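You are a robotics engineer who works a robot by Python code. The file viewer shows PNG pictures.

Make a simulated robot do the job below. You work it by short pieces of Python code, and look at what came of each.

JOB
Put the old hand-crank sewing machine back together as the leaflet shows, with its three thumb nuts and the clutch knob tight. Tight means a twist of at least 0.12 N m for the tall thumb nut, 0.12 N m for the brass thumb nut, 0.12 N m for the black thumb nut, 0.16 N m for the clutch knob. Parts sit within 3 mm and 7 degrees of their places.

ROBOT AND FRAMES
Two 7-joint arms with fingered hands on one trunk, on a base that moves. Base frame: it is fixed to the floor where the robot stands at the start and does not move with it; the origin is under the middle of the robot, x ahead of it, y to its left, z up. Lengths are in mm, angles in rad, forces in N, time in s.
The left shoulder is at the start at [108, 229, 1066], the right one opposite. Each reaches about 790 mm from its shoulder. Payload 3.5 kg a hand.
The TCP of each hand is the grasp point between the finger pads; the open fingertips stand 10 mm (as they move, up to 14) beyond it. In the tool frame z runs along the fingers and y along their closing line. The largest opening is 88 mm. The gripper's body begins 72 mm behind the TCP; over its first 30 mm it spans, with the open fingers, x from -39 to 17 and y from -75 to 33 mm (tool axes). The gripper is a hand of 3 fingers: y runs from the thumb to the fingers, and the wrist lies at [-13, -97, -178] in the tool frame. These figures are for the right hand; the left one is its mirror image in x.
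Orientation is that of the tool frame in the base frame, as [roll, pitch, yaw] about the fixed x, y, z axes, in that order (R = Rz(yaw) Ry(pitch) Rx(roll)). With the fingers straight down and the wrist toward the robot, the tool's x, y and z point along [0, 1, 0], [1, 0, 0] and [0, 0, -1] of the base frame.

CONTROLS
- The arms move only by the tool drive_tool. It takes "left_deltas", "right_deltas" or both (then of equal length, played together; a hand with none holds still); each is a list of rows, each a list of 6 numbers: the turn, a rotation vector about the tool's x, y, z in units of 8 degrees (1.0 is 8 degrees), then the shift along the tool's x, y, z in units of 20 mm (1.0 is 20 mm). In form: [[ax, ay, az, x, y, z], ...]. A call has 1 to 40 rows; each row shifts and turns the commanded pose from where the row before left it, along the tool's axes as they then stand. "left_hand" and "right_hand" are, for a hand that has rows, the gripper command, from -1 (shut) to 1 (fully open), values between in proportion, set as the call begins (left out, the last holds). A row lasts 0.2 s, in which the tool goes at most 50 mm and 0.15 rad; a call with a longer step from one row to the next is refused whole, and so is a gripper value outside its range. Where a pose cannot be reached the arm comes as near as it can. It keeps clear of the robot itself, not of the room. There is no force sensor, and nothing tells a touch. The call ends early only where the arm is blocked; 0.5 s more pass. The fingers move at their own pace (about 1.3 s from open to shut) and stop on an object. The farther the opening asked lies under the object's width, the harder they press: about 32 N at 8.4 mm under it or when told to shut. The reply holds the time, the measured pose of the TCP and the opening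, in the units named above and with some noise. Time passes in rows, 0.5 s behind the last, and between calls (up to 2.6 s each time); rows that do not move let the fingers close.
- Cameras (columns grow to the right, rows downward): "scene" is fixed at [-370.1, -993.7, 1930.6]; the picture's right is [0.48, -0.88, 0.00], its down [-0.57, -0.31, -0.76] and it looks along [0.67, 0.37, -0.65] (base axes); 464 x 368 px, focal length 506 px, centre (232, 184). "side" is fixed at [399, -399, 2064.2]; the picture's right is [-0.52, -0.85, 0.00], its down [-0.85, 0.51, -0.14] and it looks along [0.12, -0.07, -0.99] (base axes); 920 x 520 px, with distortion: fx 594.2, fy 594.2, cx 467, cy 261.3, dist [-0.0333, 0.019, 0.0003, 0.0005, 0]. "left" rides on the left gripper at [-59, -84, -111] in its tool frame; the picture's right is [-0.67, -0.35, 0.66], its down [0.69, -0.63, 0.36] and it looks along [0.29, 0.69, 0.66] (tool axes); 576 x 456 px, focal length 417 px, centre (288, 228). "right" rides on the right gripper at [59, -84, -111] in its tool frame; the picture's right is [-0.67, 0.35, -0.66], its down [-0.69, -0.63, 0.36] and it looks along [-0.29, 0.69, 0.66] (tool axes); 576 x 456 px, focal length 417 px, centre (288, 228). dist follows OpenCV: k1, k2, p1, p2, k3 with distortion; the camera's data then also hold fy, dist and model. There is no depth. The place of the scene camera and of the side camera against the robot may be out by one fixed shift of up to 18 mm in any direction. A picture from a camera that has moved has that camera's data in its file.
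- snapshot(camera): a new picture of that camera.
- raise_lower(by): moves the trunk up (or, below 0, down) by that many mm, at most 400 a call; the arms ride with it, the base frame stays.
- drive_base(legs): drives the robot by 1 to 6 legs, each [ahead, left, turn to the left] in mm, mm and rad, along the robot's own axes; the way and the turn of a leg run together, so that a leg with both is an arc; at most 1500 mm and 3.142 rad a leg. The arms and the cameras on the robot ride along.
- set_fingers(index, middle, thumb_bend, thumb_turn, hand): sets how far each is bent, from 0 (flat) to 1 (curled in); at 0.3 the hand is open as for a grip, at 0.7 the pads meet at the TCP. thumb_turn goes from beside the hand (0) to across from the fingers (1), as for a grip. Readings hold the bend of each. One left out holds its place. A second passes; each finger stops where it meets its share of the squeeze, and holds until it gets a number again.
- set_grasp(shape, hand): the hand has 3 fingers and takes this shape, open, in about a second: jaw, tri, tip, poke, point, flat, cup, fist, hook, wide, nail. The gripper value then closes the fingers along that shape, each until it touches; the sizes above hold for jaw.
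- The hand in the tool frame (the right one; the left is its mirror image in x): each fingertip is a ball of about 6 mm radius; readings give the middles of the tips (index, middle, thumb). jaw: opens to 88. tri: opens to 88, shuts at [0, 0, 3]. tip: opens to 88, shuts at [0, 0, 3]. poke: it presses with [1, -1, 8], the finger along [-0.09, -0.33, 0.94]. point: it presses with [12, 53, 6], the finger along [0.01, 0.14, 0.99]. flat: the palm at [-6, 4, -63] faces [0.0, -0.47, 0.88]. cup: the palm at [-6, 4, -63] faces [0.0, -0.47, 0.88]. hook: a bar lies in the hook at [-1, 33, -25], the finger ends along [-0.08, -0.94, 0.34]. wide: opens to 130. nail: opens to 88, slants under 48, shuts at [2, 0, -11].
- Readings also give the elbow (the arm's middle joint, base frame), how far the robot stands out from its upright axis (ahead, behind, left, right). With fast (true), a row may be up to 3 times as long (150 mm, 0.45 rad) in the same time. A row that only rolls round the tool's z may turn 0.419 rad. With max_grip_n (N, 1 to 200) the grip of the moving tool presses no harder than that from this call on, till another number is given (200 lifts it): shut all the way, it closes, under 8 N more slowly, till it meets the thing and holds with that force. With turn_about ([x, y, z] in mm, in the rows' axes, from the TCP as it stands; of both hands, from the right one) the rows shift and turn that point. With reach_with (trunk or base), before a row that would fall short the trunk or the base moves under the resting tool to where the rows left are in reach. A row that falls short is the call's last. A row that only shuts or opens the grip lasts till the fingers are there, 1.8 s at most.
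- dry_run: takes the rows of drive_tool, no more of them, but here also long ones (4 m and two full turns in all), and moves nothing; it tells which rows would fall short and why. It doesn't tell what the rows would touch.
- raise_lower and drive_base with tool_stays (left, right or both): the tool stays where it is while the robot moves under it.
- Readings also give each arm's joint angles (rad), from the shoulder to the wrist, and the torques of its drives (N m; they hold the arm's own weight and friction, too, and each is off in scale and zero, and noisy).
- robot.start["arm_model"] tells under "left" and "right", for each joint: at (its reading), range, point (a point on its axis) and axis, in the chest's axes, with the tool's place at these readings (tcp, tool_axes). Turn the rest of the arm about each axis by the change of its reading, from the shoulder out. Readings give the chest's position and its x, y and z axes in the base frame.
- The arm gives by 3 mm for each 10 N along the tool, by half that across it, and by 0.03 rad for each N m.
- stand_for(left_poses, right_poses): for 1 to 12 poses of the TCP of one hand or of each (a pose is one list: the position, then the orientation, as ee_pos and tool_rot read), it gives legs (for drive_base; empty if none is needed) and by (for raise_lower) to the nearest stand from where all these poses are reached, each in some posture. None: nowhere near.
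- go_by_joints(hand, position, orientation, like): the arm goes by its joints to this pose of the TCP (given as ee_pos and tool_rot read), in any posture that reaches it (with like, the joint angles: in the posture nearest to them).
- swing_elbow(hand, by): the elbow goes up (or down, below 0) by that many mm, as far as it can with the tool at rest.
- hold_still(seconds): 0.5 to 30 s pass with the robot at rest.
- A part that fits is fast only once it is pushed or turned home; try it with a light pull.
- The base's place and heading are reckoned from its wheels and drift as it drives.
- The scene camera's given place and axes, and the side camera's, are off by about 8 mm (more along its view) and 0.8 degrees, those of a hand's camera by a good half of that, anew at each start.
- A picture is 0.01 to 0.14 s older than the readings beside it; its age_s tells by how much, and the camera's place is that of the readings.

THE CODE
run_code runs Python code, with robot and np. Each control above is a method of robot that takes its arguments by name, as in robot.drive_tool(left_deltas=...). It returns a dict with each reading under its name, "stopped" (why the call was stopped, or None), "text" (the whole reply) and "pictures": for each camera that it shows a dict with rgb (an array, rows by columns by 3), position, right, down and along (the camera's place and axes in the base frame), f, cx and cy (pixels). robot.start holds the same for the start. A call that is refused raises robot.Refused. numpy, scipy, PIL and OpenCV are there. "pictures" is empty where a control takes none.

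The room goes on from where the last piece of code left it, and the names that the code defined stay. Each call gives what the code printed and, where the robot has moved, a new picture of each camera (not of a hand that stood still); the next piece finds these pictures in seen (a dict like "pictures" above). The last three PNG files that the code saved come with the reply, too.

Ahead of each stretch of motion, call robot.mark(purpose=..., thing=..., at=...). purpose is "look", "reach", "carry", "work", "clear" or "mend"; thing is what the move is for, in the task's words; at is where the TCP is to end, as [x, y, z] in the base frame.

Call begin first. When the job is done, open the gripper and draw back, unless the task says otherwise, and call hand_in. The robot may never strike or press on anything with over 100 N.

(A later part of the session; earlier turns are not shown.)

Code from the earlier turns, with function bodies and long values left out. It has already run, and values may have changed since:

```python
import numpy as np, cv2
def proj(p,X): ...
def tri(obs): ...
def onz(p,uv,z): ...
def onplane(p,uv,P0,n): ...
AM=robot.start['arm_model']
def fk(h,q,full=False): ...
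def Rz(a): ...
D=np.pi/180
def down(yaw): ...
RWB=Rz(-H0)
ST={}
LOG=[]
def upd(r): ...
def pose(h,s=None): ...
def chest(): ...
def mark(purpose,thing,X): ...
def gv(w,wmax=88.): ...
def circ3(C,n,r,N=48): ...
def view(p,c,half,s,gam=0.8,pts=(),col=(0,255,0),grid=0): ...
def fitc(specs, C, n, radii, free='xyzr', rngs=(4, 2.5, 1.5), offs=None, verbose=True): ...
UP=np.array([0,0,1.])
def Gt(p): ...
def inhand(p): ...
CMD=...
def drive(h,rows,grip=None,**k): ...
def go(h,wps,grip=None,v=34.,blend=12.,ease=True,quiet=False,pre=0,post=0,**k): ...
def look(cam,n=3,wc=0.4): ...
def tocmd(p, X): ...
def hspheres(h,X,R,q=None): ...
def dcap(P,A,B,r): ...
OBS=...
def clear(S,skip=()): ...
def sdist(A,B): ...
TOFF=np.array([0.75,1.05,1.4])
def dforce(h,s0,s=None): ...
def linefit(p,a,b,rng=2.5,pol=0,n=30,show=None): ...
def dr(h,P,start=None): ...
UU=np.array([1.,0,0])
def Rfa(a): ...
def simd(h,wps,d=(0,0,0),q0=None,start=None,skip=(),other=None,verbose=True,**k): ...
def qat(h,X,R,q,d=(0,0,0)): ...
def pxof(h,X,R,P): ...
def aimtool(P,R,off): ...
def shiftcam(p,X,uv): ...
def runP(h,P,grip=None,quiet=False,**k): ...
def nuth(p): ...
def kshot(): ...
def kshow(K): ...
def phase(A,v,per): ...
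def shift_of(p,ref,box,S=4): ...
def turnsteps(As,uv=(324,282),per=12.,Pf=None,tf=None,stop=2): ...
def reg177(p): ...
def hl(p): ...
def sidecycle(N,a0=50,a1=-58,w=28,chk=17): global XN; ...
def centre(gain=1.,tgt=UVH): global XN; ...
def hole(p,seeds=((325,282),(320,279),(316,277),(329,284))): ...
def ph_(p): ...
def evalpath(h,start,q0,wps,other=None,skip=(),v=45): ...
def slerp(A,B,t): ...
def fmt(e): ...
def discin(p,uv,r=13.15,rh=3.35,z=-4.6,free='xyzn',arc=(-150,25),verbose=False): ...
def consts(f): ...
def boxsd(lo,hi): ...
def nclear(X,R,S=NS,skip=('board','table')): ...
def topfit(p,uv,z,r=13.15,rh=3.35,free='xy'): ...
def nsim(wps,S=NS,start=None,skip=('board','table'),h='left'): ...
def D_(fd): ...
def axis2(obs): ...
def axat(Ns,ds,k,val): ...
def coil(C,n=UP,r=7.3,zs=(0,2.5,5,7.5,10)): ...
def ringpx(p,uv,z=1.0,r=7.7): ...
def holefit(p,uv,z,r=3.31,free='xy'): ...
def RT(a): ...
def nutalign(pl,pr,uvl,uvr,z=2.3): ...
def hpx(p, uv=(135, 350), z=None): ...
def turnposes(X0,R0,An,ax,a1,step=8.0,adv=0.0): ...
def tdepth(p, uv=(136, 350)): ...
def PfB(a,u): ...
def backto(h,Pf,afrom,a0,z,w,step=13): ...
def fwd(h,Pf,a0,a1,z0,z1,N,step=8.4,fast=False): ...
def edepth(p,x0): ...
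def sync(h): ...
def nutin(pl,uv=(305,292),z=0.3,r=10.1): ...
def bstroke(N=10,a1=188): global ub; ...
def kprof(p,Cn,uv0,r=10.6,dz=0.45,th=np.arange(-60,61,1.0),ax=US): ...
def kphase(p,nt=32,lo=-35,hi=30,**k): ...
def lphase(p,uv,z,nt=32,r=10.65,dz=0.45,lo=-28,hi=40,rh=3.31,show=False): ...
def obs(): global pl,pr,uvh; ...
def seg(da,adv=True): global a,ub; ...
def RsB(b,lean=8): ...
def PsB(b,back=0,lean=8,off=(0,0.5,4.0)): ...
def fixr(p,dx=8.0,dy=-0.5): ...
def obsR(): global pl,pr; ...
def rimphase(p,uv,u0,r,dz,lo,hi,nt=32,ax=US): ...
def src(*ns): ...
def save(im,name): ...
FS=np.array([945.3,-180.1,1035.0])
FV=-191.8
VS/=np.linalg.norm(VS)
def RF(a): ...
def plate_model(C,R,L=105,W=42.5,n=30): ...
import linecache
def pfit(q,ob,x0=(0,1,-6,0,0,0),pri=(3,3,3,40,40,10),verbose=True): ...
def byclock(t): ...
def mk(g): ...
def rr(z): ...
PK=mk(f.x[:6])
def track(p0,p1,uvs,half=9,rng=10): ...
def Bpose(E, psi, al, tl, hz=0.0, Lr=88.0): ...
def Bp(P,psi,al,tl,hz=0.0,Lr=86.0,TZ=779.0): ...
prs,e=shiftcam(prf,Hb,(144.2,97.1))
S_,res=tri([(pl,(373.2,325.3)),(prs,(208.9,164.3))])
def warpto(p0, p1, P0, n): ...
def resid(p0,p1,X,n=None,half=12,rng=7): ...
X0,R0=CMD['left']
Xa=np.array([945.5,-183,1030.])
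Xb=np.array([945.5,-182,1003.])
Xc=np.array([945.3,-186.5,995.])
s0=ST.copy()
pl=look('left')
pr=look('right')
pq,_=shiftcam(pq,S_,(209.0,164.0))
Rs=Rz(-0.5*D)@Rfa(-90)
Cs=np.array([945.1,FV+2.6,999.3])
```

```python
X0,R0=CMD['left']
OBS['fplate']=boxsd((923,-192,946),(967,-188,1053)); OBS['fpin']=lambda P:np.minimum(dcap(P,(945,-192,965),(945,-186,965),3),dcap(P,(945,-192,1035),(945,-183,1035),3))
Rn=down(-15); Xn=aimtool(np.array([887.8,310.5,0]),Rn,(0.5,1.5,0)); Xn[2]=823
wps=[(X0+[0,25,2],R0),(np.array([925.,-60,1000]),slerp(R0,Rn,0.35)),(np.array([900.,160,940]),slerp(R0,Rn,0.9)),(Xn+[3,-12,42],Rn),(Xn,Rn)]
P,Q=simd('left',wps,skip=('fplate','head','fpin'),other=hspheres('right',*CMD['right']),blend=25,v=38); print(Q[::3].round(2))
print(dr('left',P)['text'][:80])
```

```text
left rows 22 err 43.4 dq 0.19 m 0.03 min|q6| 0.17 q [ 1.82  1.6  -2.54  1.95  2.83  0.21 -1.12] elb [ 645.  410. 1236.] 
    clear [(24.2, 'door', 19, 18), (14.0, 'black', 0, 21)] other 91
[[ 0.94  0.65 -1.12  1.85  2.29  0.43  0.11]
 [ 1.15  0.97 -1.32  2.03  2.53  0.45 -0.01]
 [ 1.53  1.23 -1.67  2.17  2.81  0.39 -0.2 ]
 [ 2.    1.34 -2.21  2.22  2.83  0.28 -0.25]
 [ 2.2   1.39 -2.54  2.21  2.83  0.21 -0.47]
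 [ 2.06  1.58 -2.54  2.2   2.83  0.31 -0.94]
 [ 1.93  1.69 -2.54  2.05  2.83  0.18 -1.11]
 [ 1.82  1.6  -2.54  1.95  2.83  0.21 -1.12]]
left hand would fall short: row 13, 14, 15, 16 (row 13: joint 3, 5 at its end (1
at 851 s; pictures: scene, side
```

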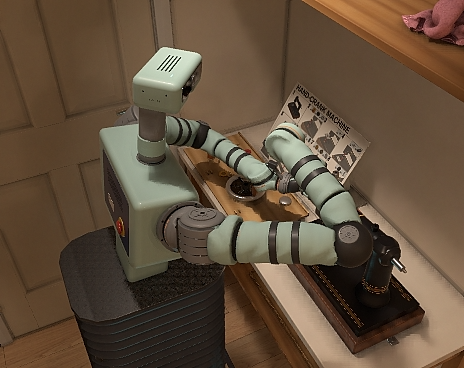

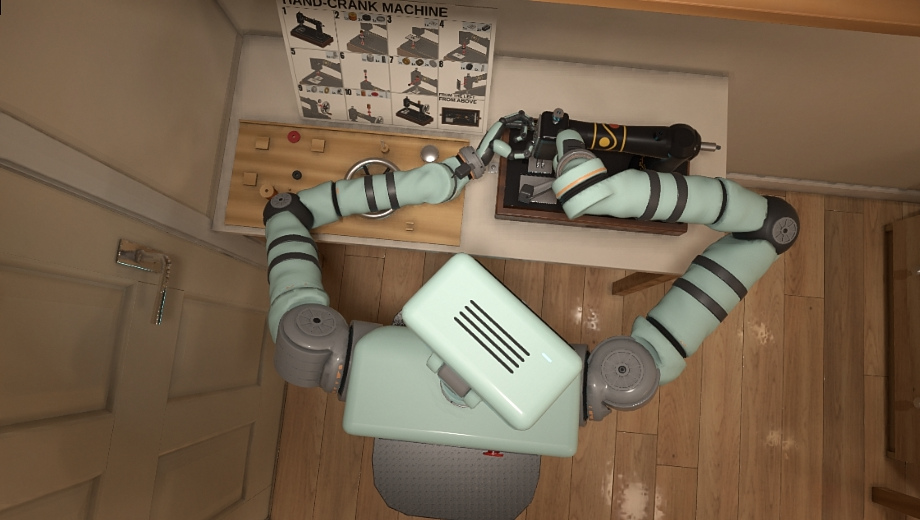

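```python
for yw,ym in ((-15,-70),(-25,-70),(-25,-55),(-15,-50)):
    Rn=down(yw); Xn=aimtool(np.array([887.8,310.5,0]),Rn,(0.5,1.5,0)); Xn[2]=823
    wps=[(X0+[0,25,2],R0),(np.array([920.,-90,990]),slerp(R0,down(ym),0.45)),(np.array([900.,20,955]),down(ym)),(Xn+[3,-25,55],Rn),(Xn,Rn)]
    print(yw,ym); P,Q=simd('left',wps,skip=('fplate','head','fpin','black'),other=hspheres('right',*CMD['right']),blend=25,v=40)
    print('   ',dr('left',P)['text'][:80].replace('\n',' '))
```

```text
-15 -70
left rows 29 err 0.2 dq 0.13 m 0.32 min|q6| 0.02 q [ 1.14  1.72 -1.7   1.98  0.82 -0.3   1.03] elb [ 605.  432. 1198.] 
    clear [(8.4, 'door', 19, 28)] other 91
    every row is in reach left fingertips at the last pose, as now bent (base frame)
-25 -70
left rows 28 err 0.2 dq 0.1 m 0.36 min|q6| 0.02 q [ 1.22  1.71 -1.79  1.92  1.44 -0.18  0.21] elb [ 609.  430. 1201.] 
    clear [(9.5, 'door', 19, 25)] other 91
    every row is in reach left fingertips at the last pose, as now bent (base frame)
-25 -55
left rows 27 err 29.8 dq 1.63 m 0.03 min|q6| 0.0 q [ 1.64  1.66 -2.29  1.9   1.11 -0.05  0.54] elb [ 630.  419. 1223.] 
    clear [(21.0, 'door', 19, 26)] other 91
    every row is in reach left fingertips at the last pose, as now bent (base frame)
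-15 -50
left rows 27 err 37.3 dq 0.37 m 0.03 min|q6| 0.06 q [ 1.82  1.6  -2.54  1.95  2.83  0.21 -1.12] elb [ 645.  410. 1236.] 
    clear [(24.1, 'door', 19, 23), (24.8, 'board', 0, 26)] other 91
    left hand would fall short: row 17, 18, 19, 20, 21, 22, 23 (row 17: joint 3, 5 a
at 851 s; pictures: scene, side
```

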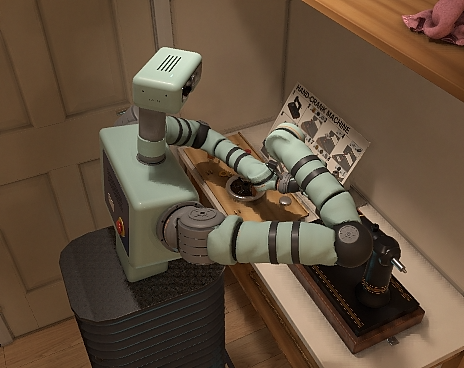

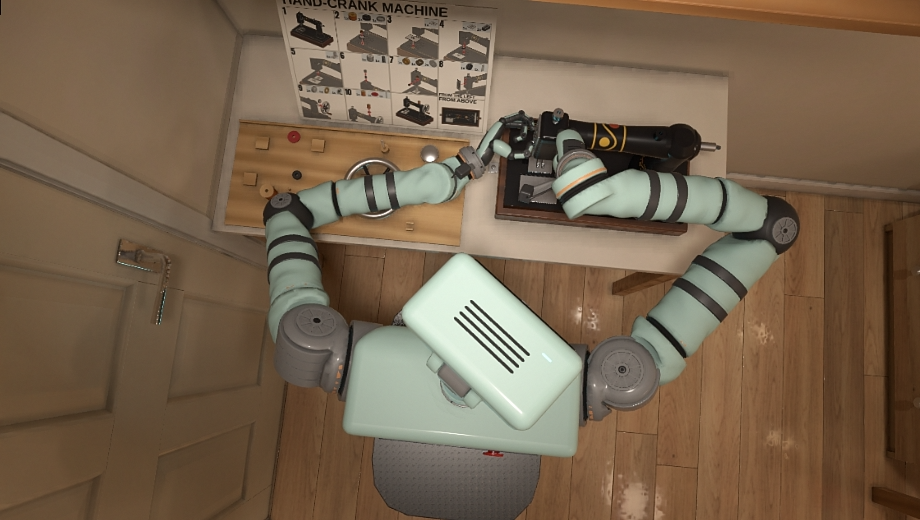

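```python
Rn=down(-15); Xn=aimtool(np.array([887.8,310.5,0]),Rn,(0.5,1.5,0)); Xn[2]=823
mark('clear','face plate',X0+[0,25,2])
wps=[(X0+[0,25,2],R0),(np.array([920.,-90,990]),slerp(R0,down(-72),0.45)),(np.array([900.,20,955]),down(-72)),(Xn+[3,-25,55],Rn),(Xn,Rn)]
P,Q=simd('left',wps,skip=('fplate','head','fpin','black'),blend=25,v=40)
k=[i for i,(X,R) in enumerate(P) if X[1]>150][0]
runP('left',P[:3],quiet=True) if False else None
mark('reach','black thumb nut',Xn)
runP('left',P[:k+1]); print(Q[k].round(2),(RWB@np.array(ST['left_elbow'])).round())
P2,Q2=simd('left',[(Xn+[3,-25,55],Rn),(Xn,Rn)],skip=('black',),blend=25,v=36)
pc,Rc=chest(); ev=max((Rc@fk('left',q_,True)[2][3]+pc)[1] for q_ in Q2); print(ev)
if ev<437:
    runP('left',P2); print((RWB@np.array(ST['left_elbow'])).round())
    upd(robot.set_grasp(shape='tri',hand='left')); print(sync('left'))
pl=look('left'); pr=look('right')
save(view(pr,(190,195),(90,75),6,0.6),'b.png')
save(view(pl,(340,300),(100,90),6,0.6,pts=[circ3((887.8,310.5,798),UP,3.3),circ3((887.8,310.5,798),UP,10.1)]),'a.png')
```

```text
left rows 29 err 0.2 dq 0.13 m 0.33 min|q6| 0.03 q [ 1.06  1.72 -1.6   1.98  0.86 -0.31  0.98] elb [ 601.  433. 1194.] 
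    clear [(7.0, 'door', 19, 28)] 
left t 856.6 cmd [893.8 173.9 910.4] rd [-2.7  0.4 -1.3] G [-2.3  1.  -1.6] rot [-0.2 -0.1  0. ] w 21.6 F [-0.2 -0.2  0.3] t567 [-0.06 -0.08  0.01]
     q [ 1.31  1.67 -1.5   2.2   1.46 -0.58  0.47]
[ 1.36  1.65 -1.56  2.18  1.46 -0.58  0.47] [ 628.  417. 1212.]
left rows 8 err 0.1 dq 0.11 m 0.33 min|q6| 0.32 q [ 1.02  1.72 -1.55  1.98  0.89 -0.32  0.96] elb [ 600.  434. 1192.] 
    clear [(6.2, 'door', 19, 7)] 
433.83272907388505
left t 859.3 cmd [886.2 310.4 823. ] rd [ 0.4 -0.6 -1.2] G [-0.6  0.8 -0.5] rot [-0.2 -0.2  0.1] w 21.6 F [ 1.7 -0.3 -2. ] t567 [ 0.09 -0.04  0.01]
     q [ 0.97  1.73 -1.5   1.98  0.87 -0.32  0.96]
[ 596.  431. 1194.]
(array([ 0.3, -0.8, -0.1]), array([-0. , -0.1,  0. ]))
at 860 s; pictures: scene, left, side, b.png, a.png
```

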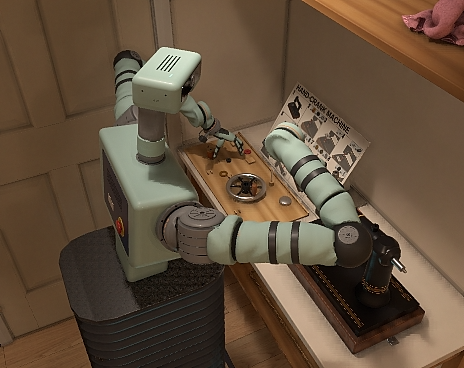

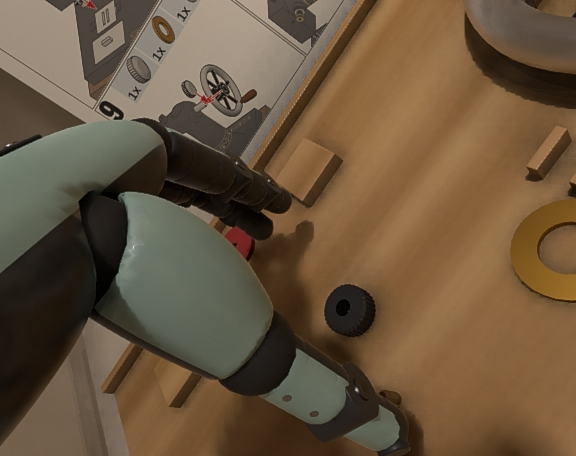

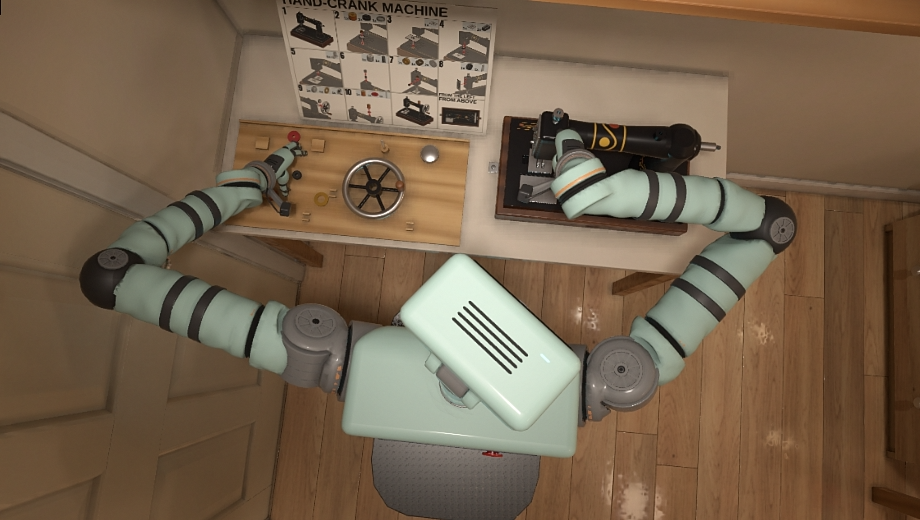

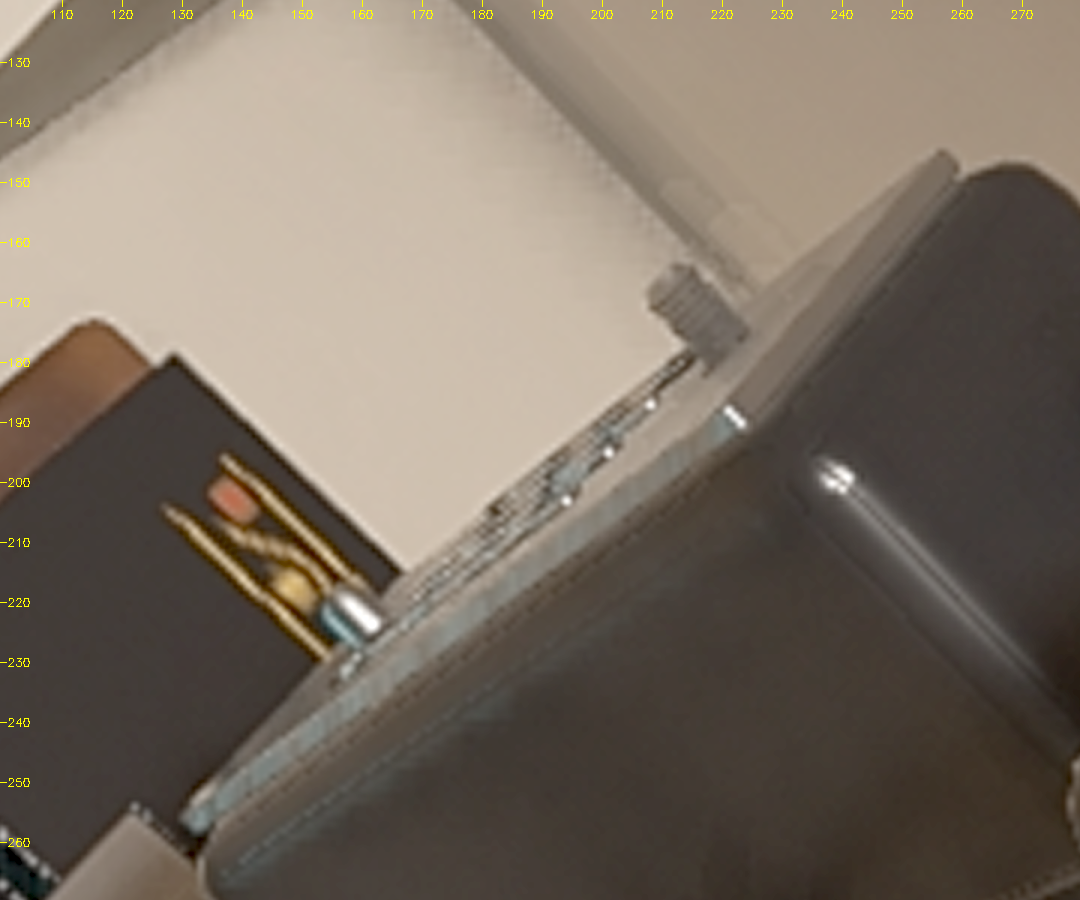

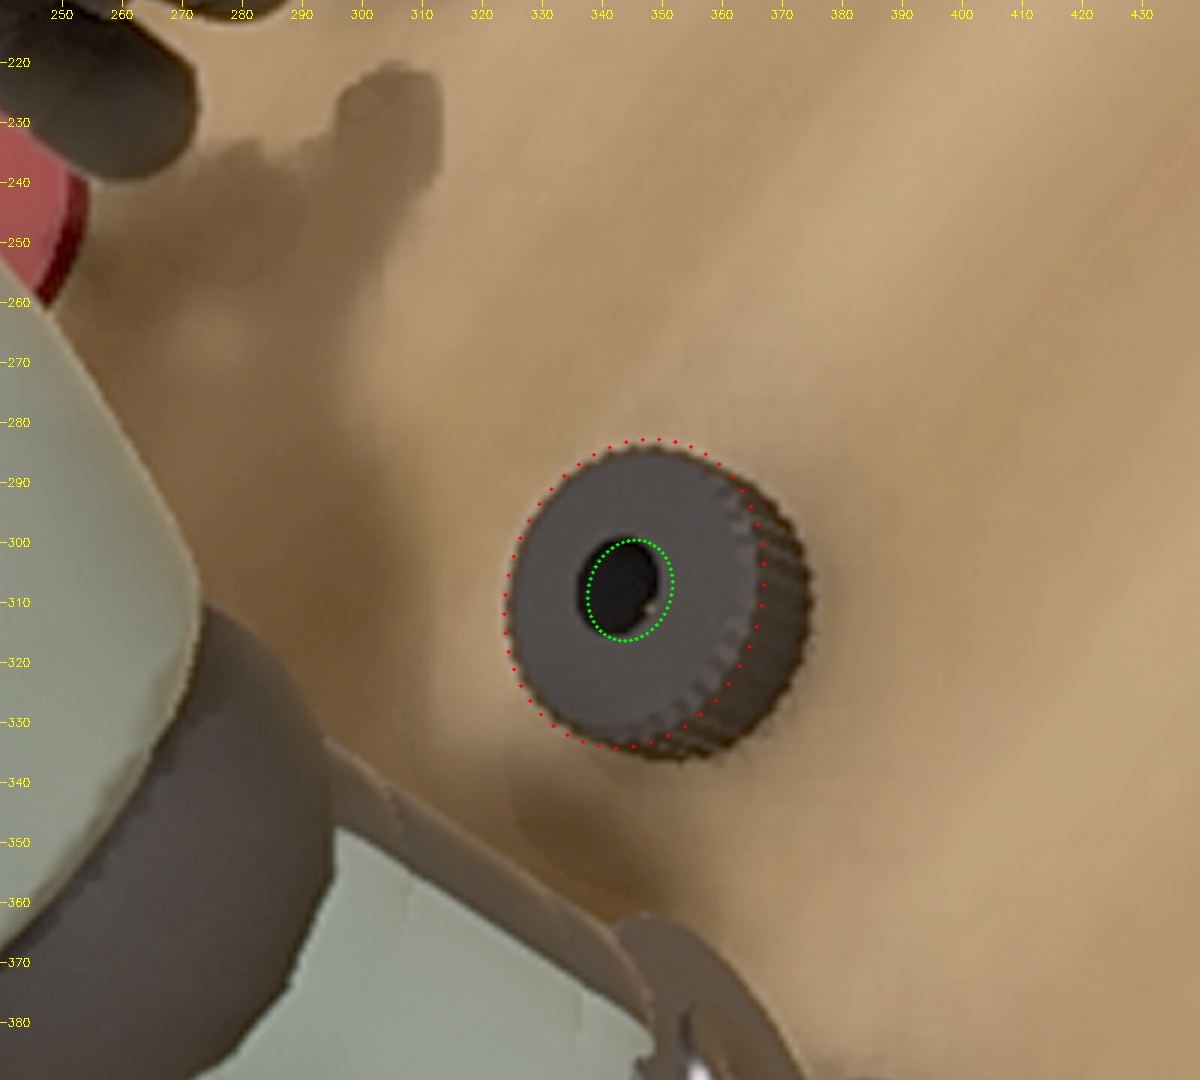

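```python
f=fitc([(pl,0,{})],onz(pl,(342.5,307.3),798),UP,[3.31],free='xy',rngs=(2,1.2,0.8)); Cn_=f['C']; print(Cn_,tocmd(pl,Cn_))
f2=fitc([(pl,0,{'arc':(-200,60)})],Cn_,UP,[9.7],free='r',rngs=(2,1.2),verbose=True); print(f2['r'])
save(view(pl,(190,80),(90,65),9,0.7),'b.png')
X=aimtool((Cn_+tocmd(pl,Cn_))/2,Rn,(0.6,1.5,0)); X[2]=800.0
simd('left',[(X,Rn)],skip=('black','board','table'))
s0=ST.copy()
go('left',[(X+[0,0,12],Rn),(X,Rn)],grip=gv(31),v=8,blend=4,pre=3); print(dforce('left',s0),ST['left_fingertips'])
pl=look('left'); q=inhand(pl)
C,uv,f=holefit(pl,(307,289),1.0); print(C,uv,Gt(pl)[0])
save(view(q,(310,290),(70,60),7,0.5,pts=[np.array(ST['left_fingertips'])+TOFF,f['rings'][0]]),'a.png')
```

```text
C [888.78 310.89 798.  ] n  r [3.31] o  N [69] med 0.04
[888.78 310.89 798.  ] [888.99 310.44 798.4 ]
C [888.78 310.89 798.  ] n  r [9.08] o  N [38] med 0.2
[9.08]
left rows 1 err 0.0 dq 0.1 m 0.58 min|q6| 0.31 q [ 0.91  1.67 -1.48  1.93  0.78 -0.31  1.04] elb [ 606.  435. 1174.] 
    clear [(5.5, 'door', 19, 0)] 
left t 863.4 cmd [887.3 310.5 800. ] rd [1.4 0.6 0.8] G [ 0.8  0.3 -0.8] rot [-0.2 -0.1  0.1] w 30.1 F [ 2.7 -0.7 -3.3] t567 [-0.02 -0.06  0.03]
[ 1.9 -0.6 -2. ] [[-6.4, 22.1, 3.4], [7.0, 21.2, 3.0], [0.2, -23.0, 2.5]]
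[-0.07  0.31  1.  ] [309.23 292.32] [887.95 310.76 800.01]
at 863 s; pictures: scene, left, side, b.png, a.png
```

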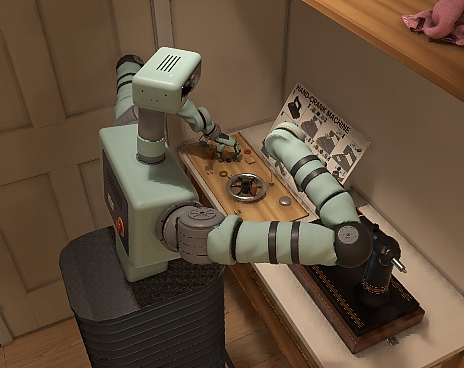

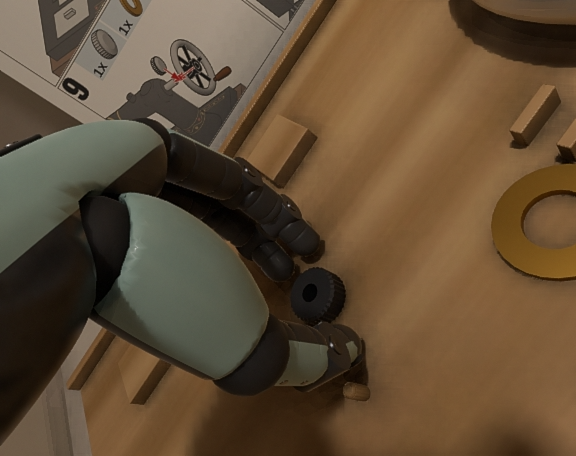

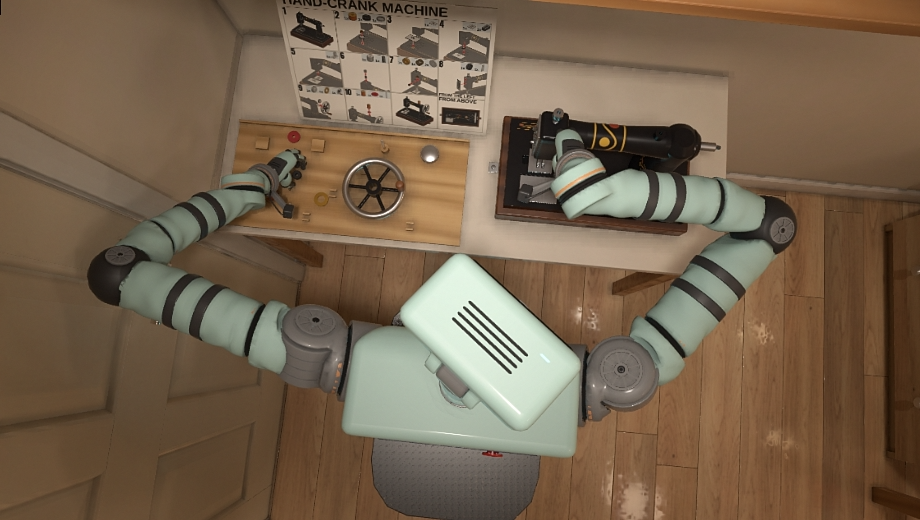

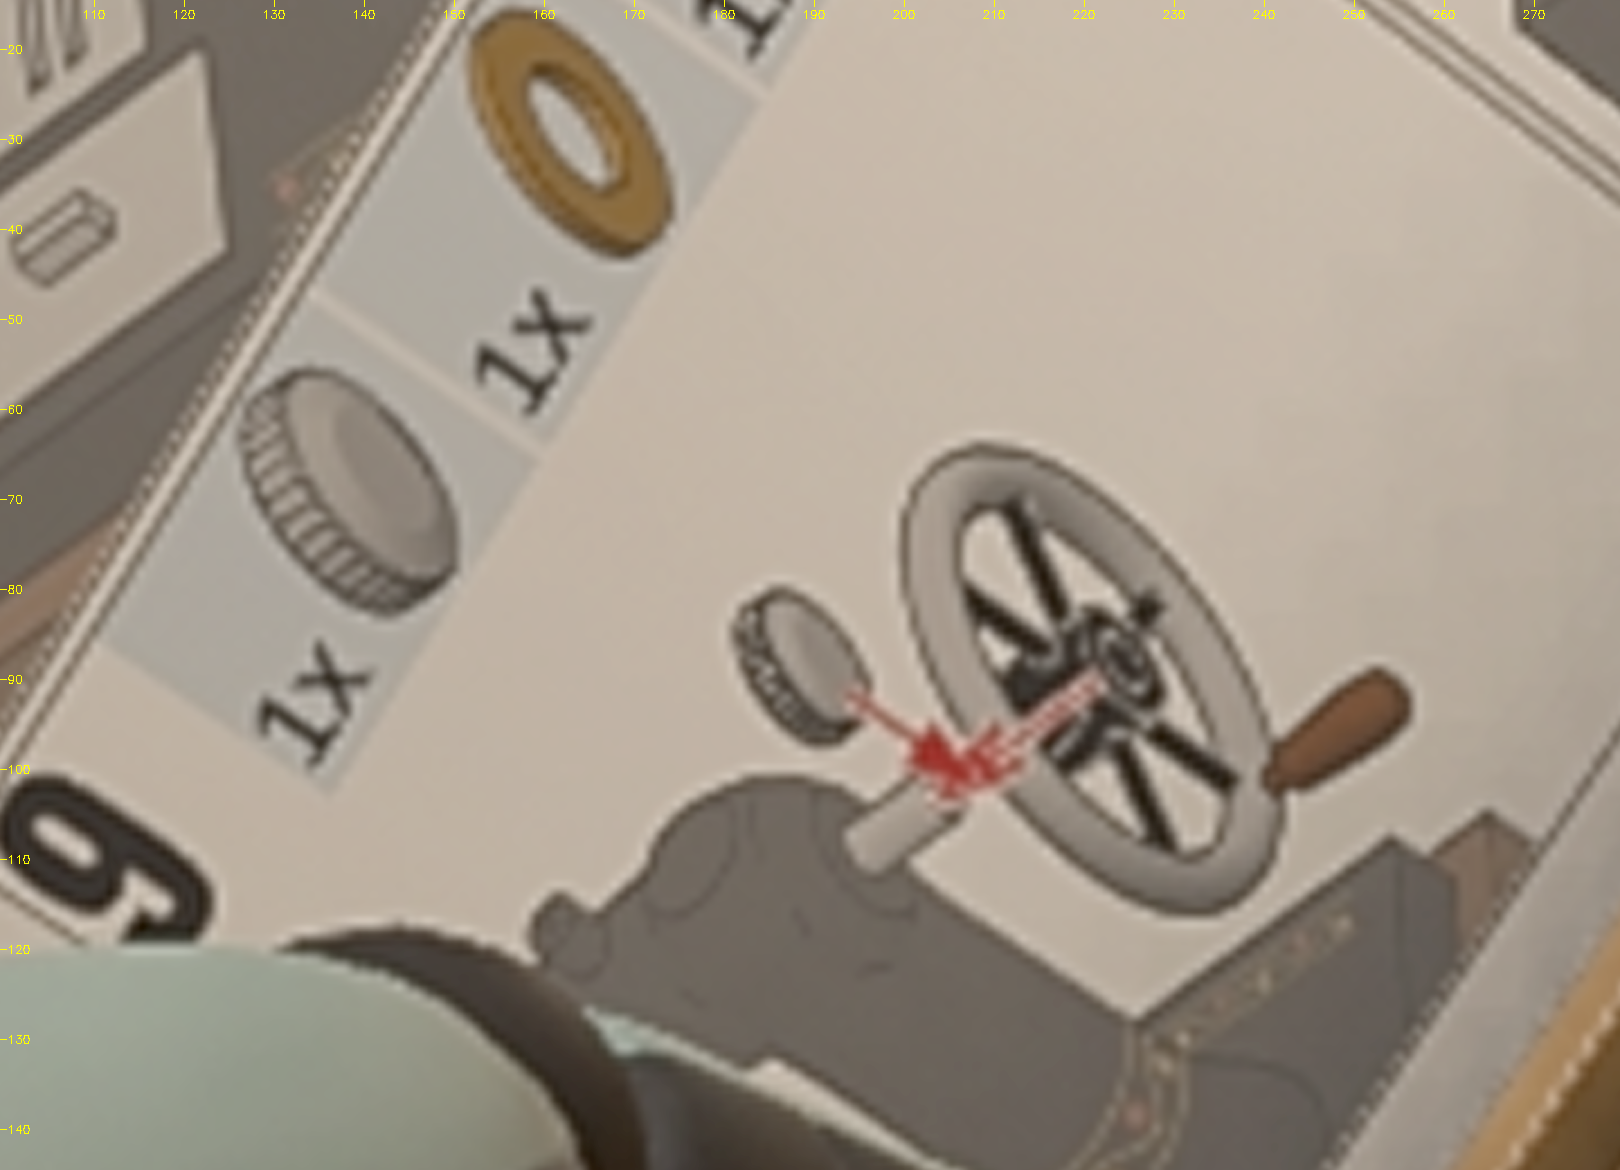

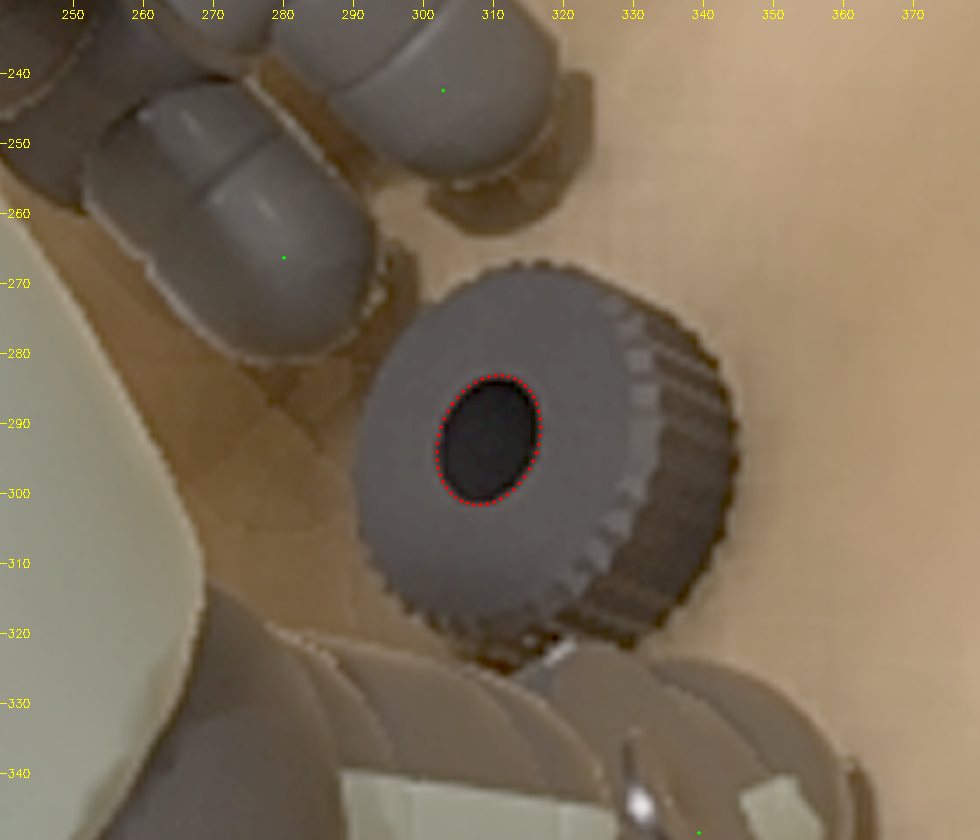

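```python
drive('left',[[0,0,0,0,0,0.025]],grip=-1,max_grip_n=8); drive('left',[[0]*6]*2)
print(ST['left_width'],ST['left_fingertips'])
mark('carry','black thumb nut',(945,-178,1035))
X0,R0=CMD['left']
go('left',[(X0+[0,0,15],R0),(X0+[4,-16,44],R0)],v=14,blend=5)
pl=look('left'); q=inhand(pl); print(ST['left_fingertips'])
C,uv,f=holefit(pl,(307,291),1.5); print(C,uv)
save(view(q,(310,290),(70,60),7,0.5,pts=[np.array(ST['left_fingertips'])+TOFF,f['rings'][0]]),'a.png')
```

```text
13.4 [[-7.0, 11.7, 2.8], [7.0, 12.5, 2.3], [0.6, -13.7, 2.5]]
left t 866.8 cmd [891.3 294.5 843.5] rd [1.3 2.  1.1] G [ 0.1 -0.1 -0.1] rot [-0.2 -0.1  0. ] w 13.4 F [ 3.  -0.6 -3.7] t567 [ 0.16  0.08 -0.03]
     elb [ 599.  432. 1203.] q [ 1.08  1.74 -1.56  2.03  0.94 -0.38  0.97]
[[-7.0, 11.7, 2.8], [7.0, 12.5, 2.3], [0.6, -13.7, 2.5]]
[ 0.69 -0.41  1.5 ] [309.41 295.59]
at 867 s; pictures: scene, left, side, a.png
```

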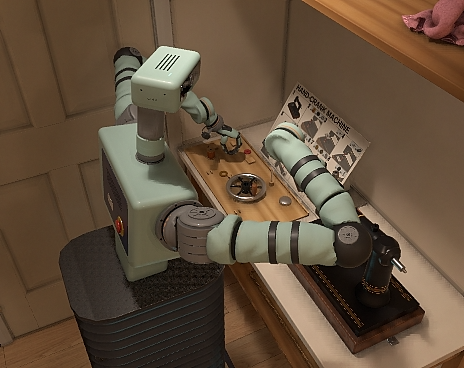

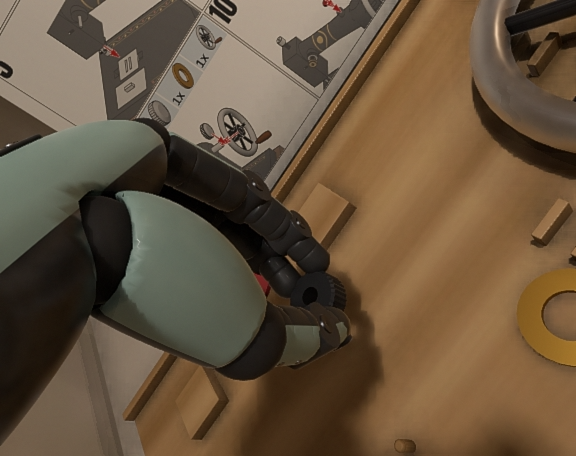

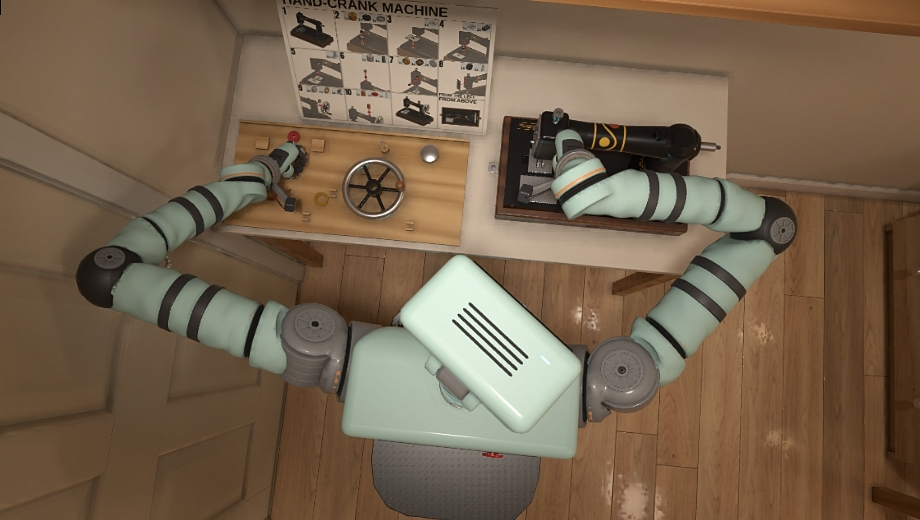

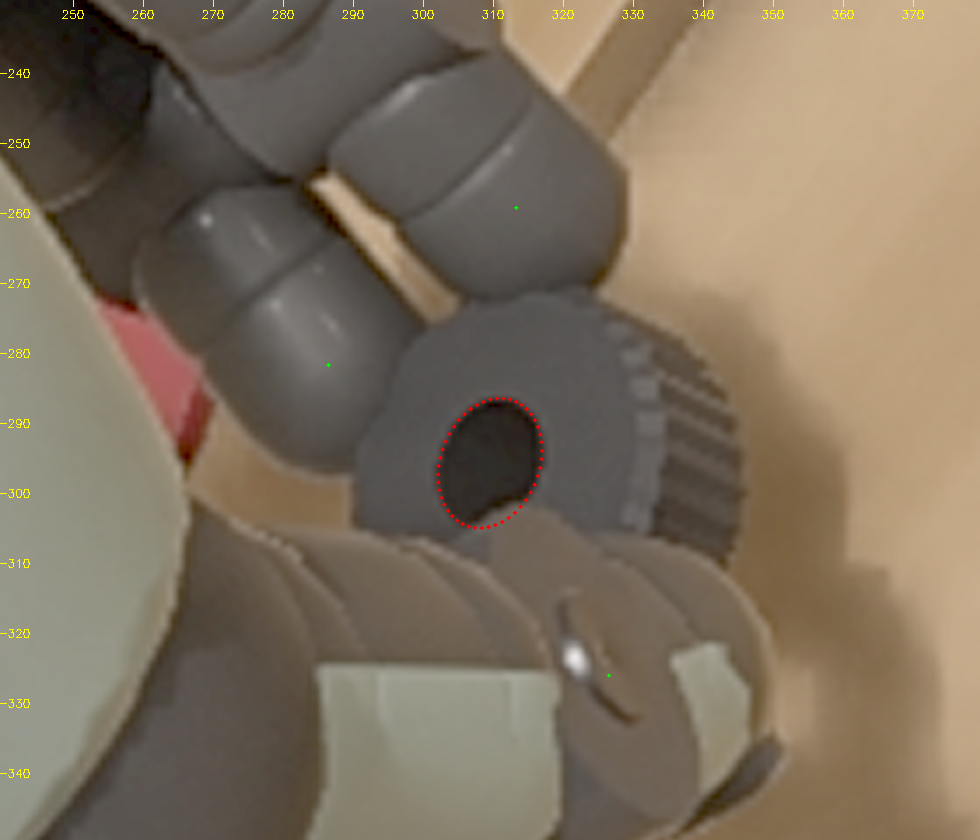

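```python
HN=np.array([1.0,0.2,2.2]); Rb=RF(-90)
Xp=FS+VS*(9+11)-Rb@HN; print(Xp)
R0=CMD['left'][1]
wps=[(np.array([896.,170,912]),slerp(R0,down(-72),0.5)),(np.array([900.,20,960]),down(-72)),(np.array([922.,-80,1010]),slerp(Rb,down(-72),0.45)),(Xp+[0,25,0],Rb),(Xp,Rb)]
P,Q=simd('left',wps,skip=('black',),other=hspheres('right',*CMD['right']),blend=25,v=40)
print(dr('left',P)['text'][:80].replace('\n',' '))
qq=Q[-1]; lo,hi=np.array(AM['left']['range']).T; pc,Rc=chest(); oR=hspheres('right',*CMD['right'])
for a in range(-90,200,10):
    qq=qat('left',np.array([945.3,-179,1035.]),RF(a),qq); S=hspheres('left',np.array([945.3,-179,1035.]),RF(a),qq); Pj=fk('left',qq,True)[2]; el=Rc@Pj[3]+pc; w=S[12,:3]
    S=np.r_[S,[np.r_[w+(el-w)*t,45] for t in(0.2,0.4,0.6,0.8,1)]]
    if a%30==0: print(a,qq.round(2),el.round(),clear(S,('head','topnut','fpin','fplate','arm')),round(sdist(S,oR)))
```

```text
[ 945.3 -157.9 1036. ]
left rows 27 err 0.1 dq 0.18 m 0.36 min|q6| 0.04 q [ 1.18  0.85 -1.29  1.98  2.4   0.55  0.14] elb [ 774.  294. 1070.] 
    clear [(7.3, 'door', 19, 0), (16.7, 'fpin', 1, 26)] other 77
every row is in reach left fingertips at the last pose, as now bent (base frame)
-90 [ 1.21  0.78 -1.31  1.94  2.41  0.59  0.11] [ 784.  276. 1068.] (69.1, 'brass', 1) 64
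-60 [ 0.91  0.62 -1.03  1.78  1.5   0.39  0.37] [746. 259. 982.] (69.5, 'brass', 1) 70
-30 [ 1.03  0.6  -1.18  1.54  0.72  0.82  0.55] [ 767.  242. 1002.] (57.7, 'crank', 15) 72
0 [ 1.12  0.52 -1.21  1.27  0.25  1.22  0.35] [ 784.  213. 1015.] (68.3, 'crank', 15) 66
30 [ 1.22  0.45 -1.2   1.03 -0.15  1.58  0.02] [ 800.  183. 1034.] (46.5, 'leaflet', 12) 62
60 [ 1.32  0.42 -1.21  0.9  -0.49  1.79 -0.37] [ 813.  166. 1062.] (36.2, 'leaflet', 12) 61
90 [ 1.41  0.48 -1.23  0.96 -0.71  1.75 -0.68] [ 821.  174. 1092.] (51.9, 'leaflet', 12) 64
120 [ 1.46  0.59 -1.23  1.17 -0.87  1.5  -0.85] [ 822.  201. 1118.] (61.2, 'leaflet', 13) 70
150 [ 1.48  0.71 -1.23  1.44 -1.04  1.16 -0.89] [ 816.  231. 1137.] (70.8, 'brass', 0) 72
180 [ 1.52  0.81 -1.3   1.7  -1.32  0.77 -0.81] [ 808.  256. 1155.] (70.1, 'nbar', 0) 66
at 867 s; pictures: scene, side
```

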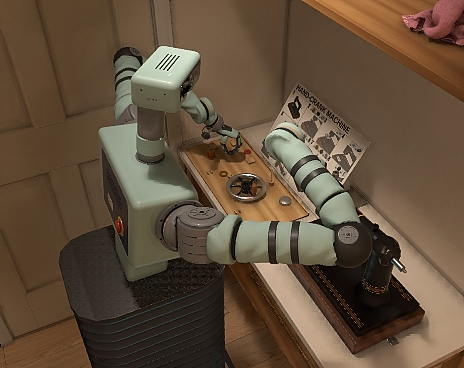

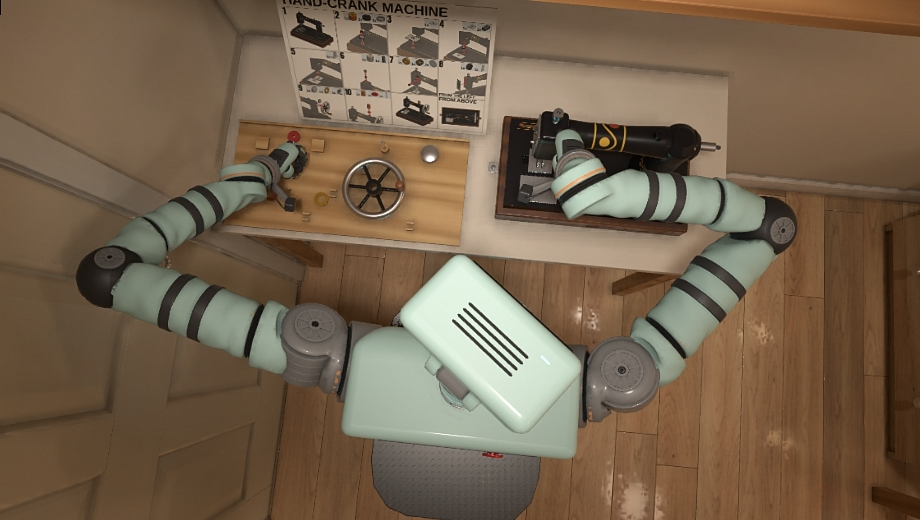

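```python
for g in (11,15,20,25): print(g,pxof('left',FS+VS*(9+g)-Rb@HN,Rb,np.array([FS,FS-VS*9])).round())
Xp=FS+VS*(9+20)-Rb@HN
wps=[(np.array([896.,170,912]),slerp(R0,down(-72),0.5)),(np.array([900.,20,960]),down(-72)),(np.array([922.,-75,1010]),slerp(Rb,down(-72),0.45)),(Xp+[0,20,0],Rb),(Xp,Rb)]
go('left',wps,blend=25,v=38); print(ST['left_fingertips'])
pl=look('left'); pr=look('right'); q=inhand(pl)
save(np.hstack([view(pl,(340,300),(60,55),7,0.5),view(pr,(190,145),(60,55),7,0.6)]),'a.png')
```

```text
11 [[333. 321.]
 [346. 326.]]
15 [[339. 324.]
 [351. 328.]]
20 [[346. 326.]
 [358. 331.]]
25 [[353. 329.]
 [364. 333.]]
left t 873.4 cmd [ 945.4 -148.9 1036. ] rd [-1.1 -1.   1. ] G [-1.7  1.   0.2] rot [-0.1 -0.   0. ] w 13.5 F [ 1.7 -3.  -0.2] t567 [-0.11 -0.07  0.04]
     elb [ 767.  304. 1067.] q [ 1.15  0.89 -1.26  2.03  2.41  0.55  0.12]
[[-6.6, 11.6, 3.4], [7.3, 12.8, 3.4], [-1.4, -13.2, 0.9]]
at 873 s; pictures: scene, left, side, a.png
```

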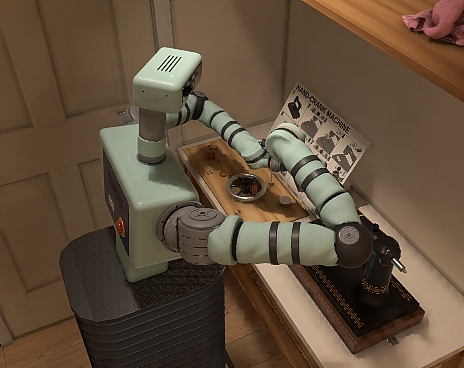

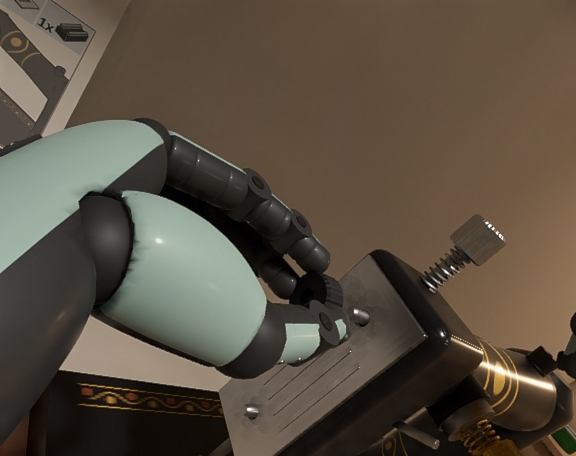

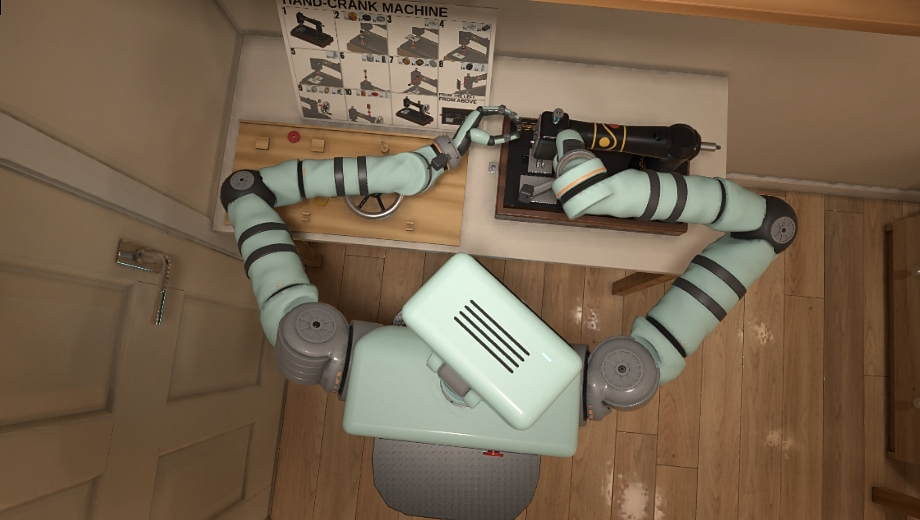

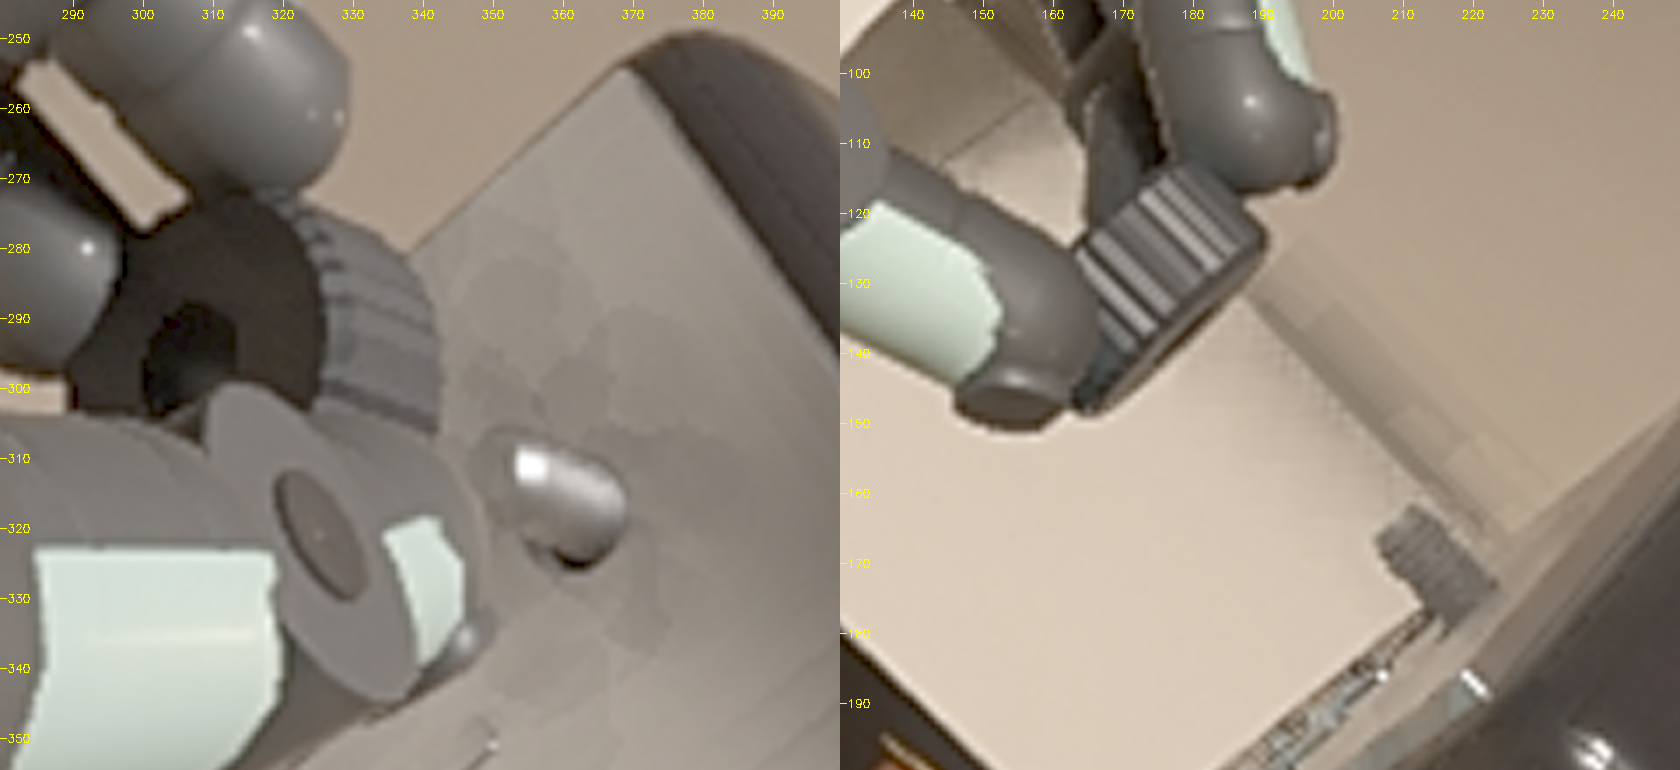

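```python
def edgepts(p,a,b,n=8,rng=2.0):
    A,B,m=linefit(p,a,b,rng=rng,n=20); return A+(B-A)*np.linspace(0,1,n)[:,None]
def circres(p,uvs,C,n,r):
    U_=proj(p,circ3(C,n,r,720)); return np.array([np.linalg.norm(U_-u,axis=1).min() for u in uvs])
def nvec(a,b,base): 
    v=base+np.array([a,0,b]); return v/np.linalg.norm(v)
prf=fixr(pr); prf['position']=prf['position']+e
St,res=tri([(pl,(350.3,312.3)),(prf,(209.0,164.0))]); print(St,res)
prs,_=shiftcam(prf,St,(209.0,164.0))
save(np.hstack([view(pl,(316,292),32,14,0.35),view(pr,(176,130),32,14,0.5)]),'a.png')
```

```text
[ 945.93 -179.66 1034.07] [0.31 0.31]
at 873 s; pictures: a.png
```

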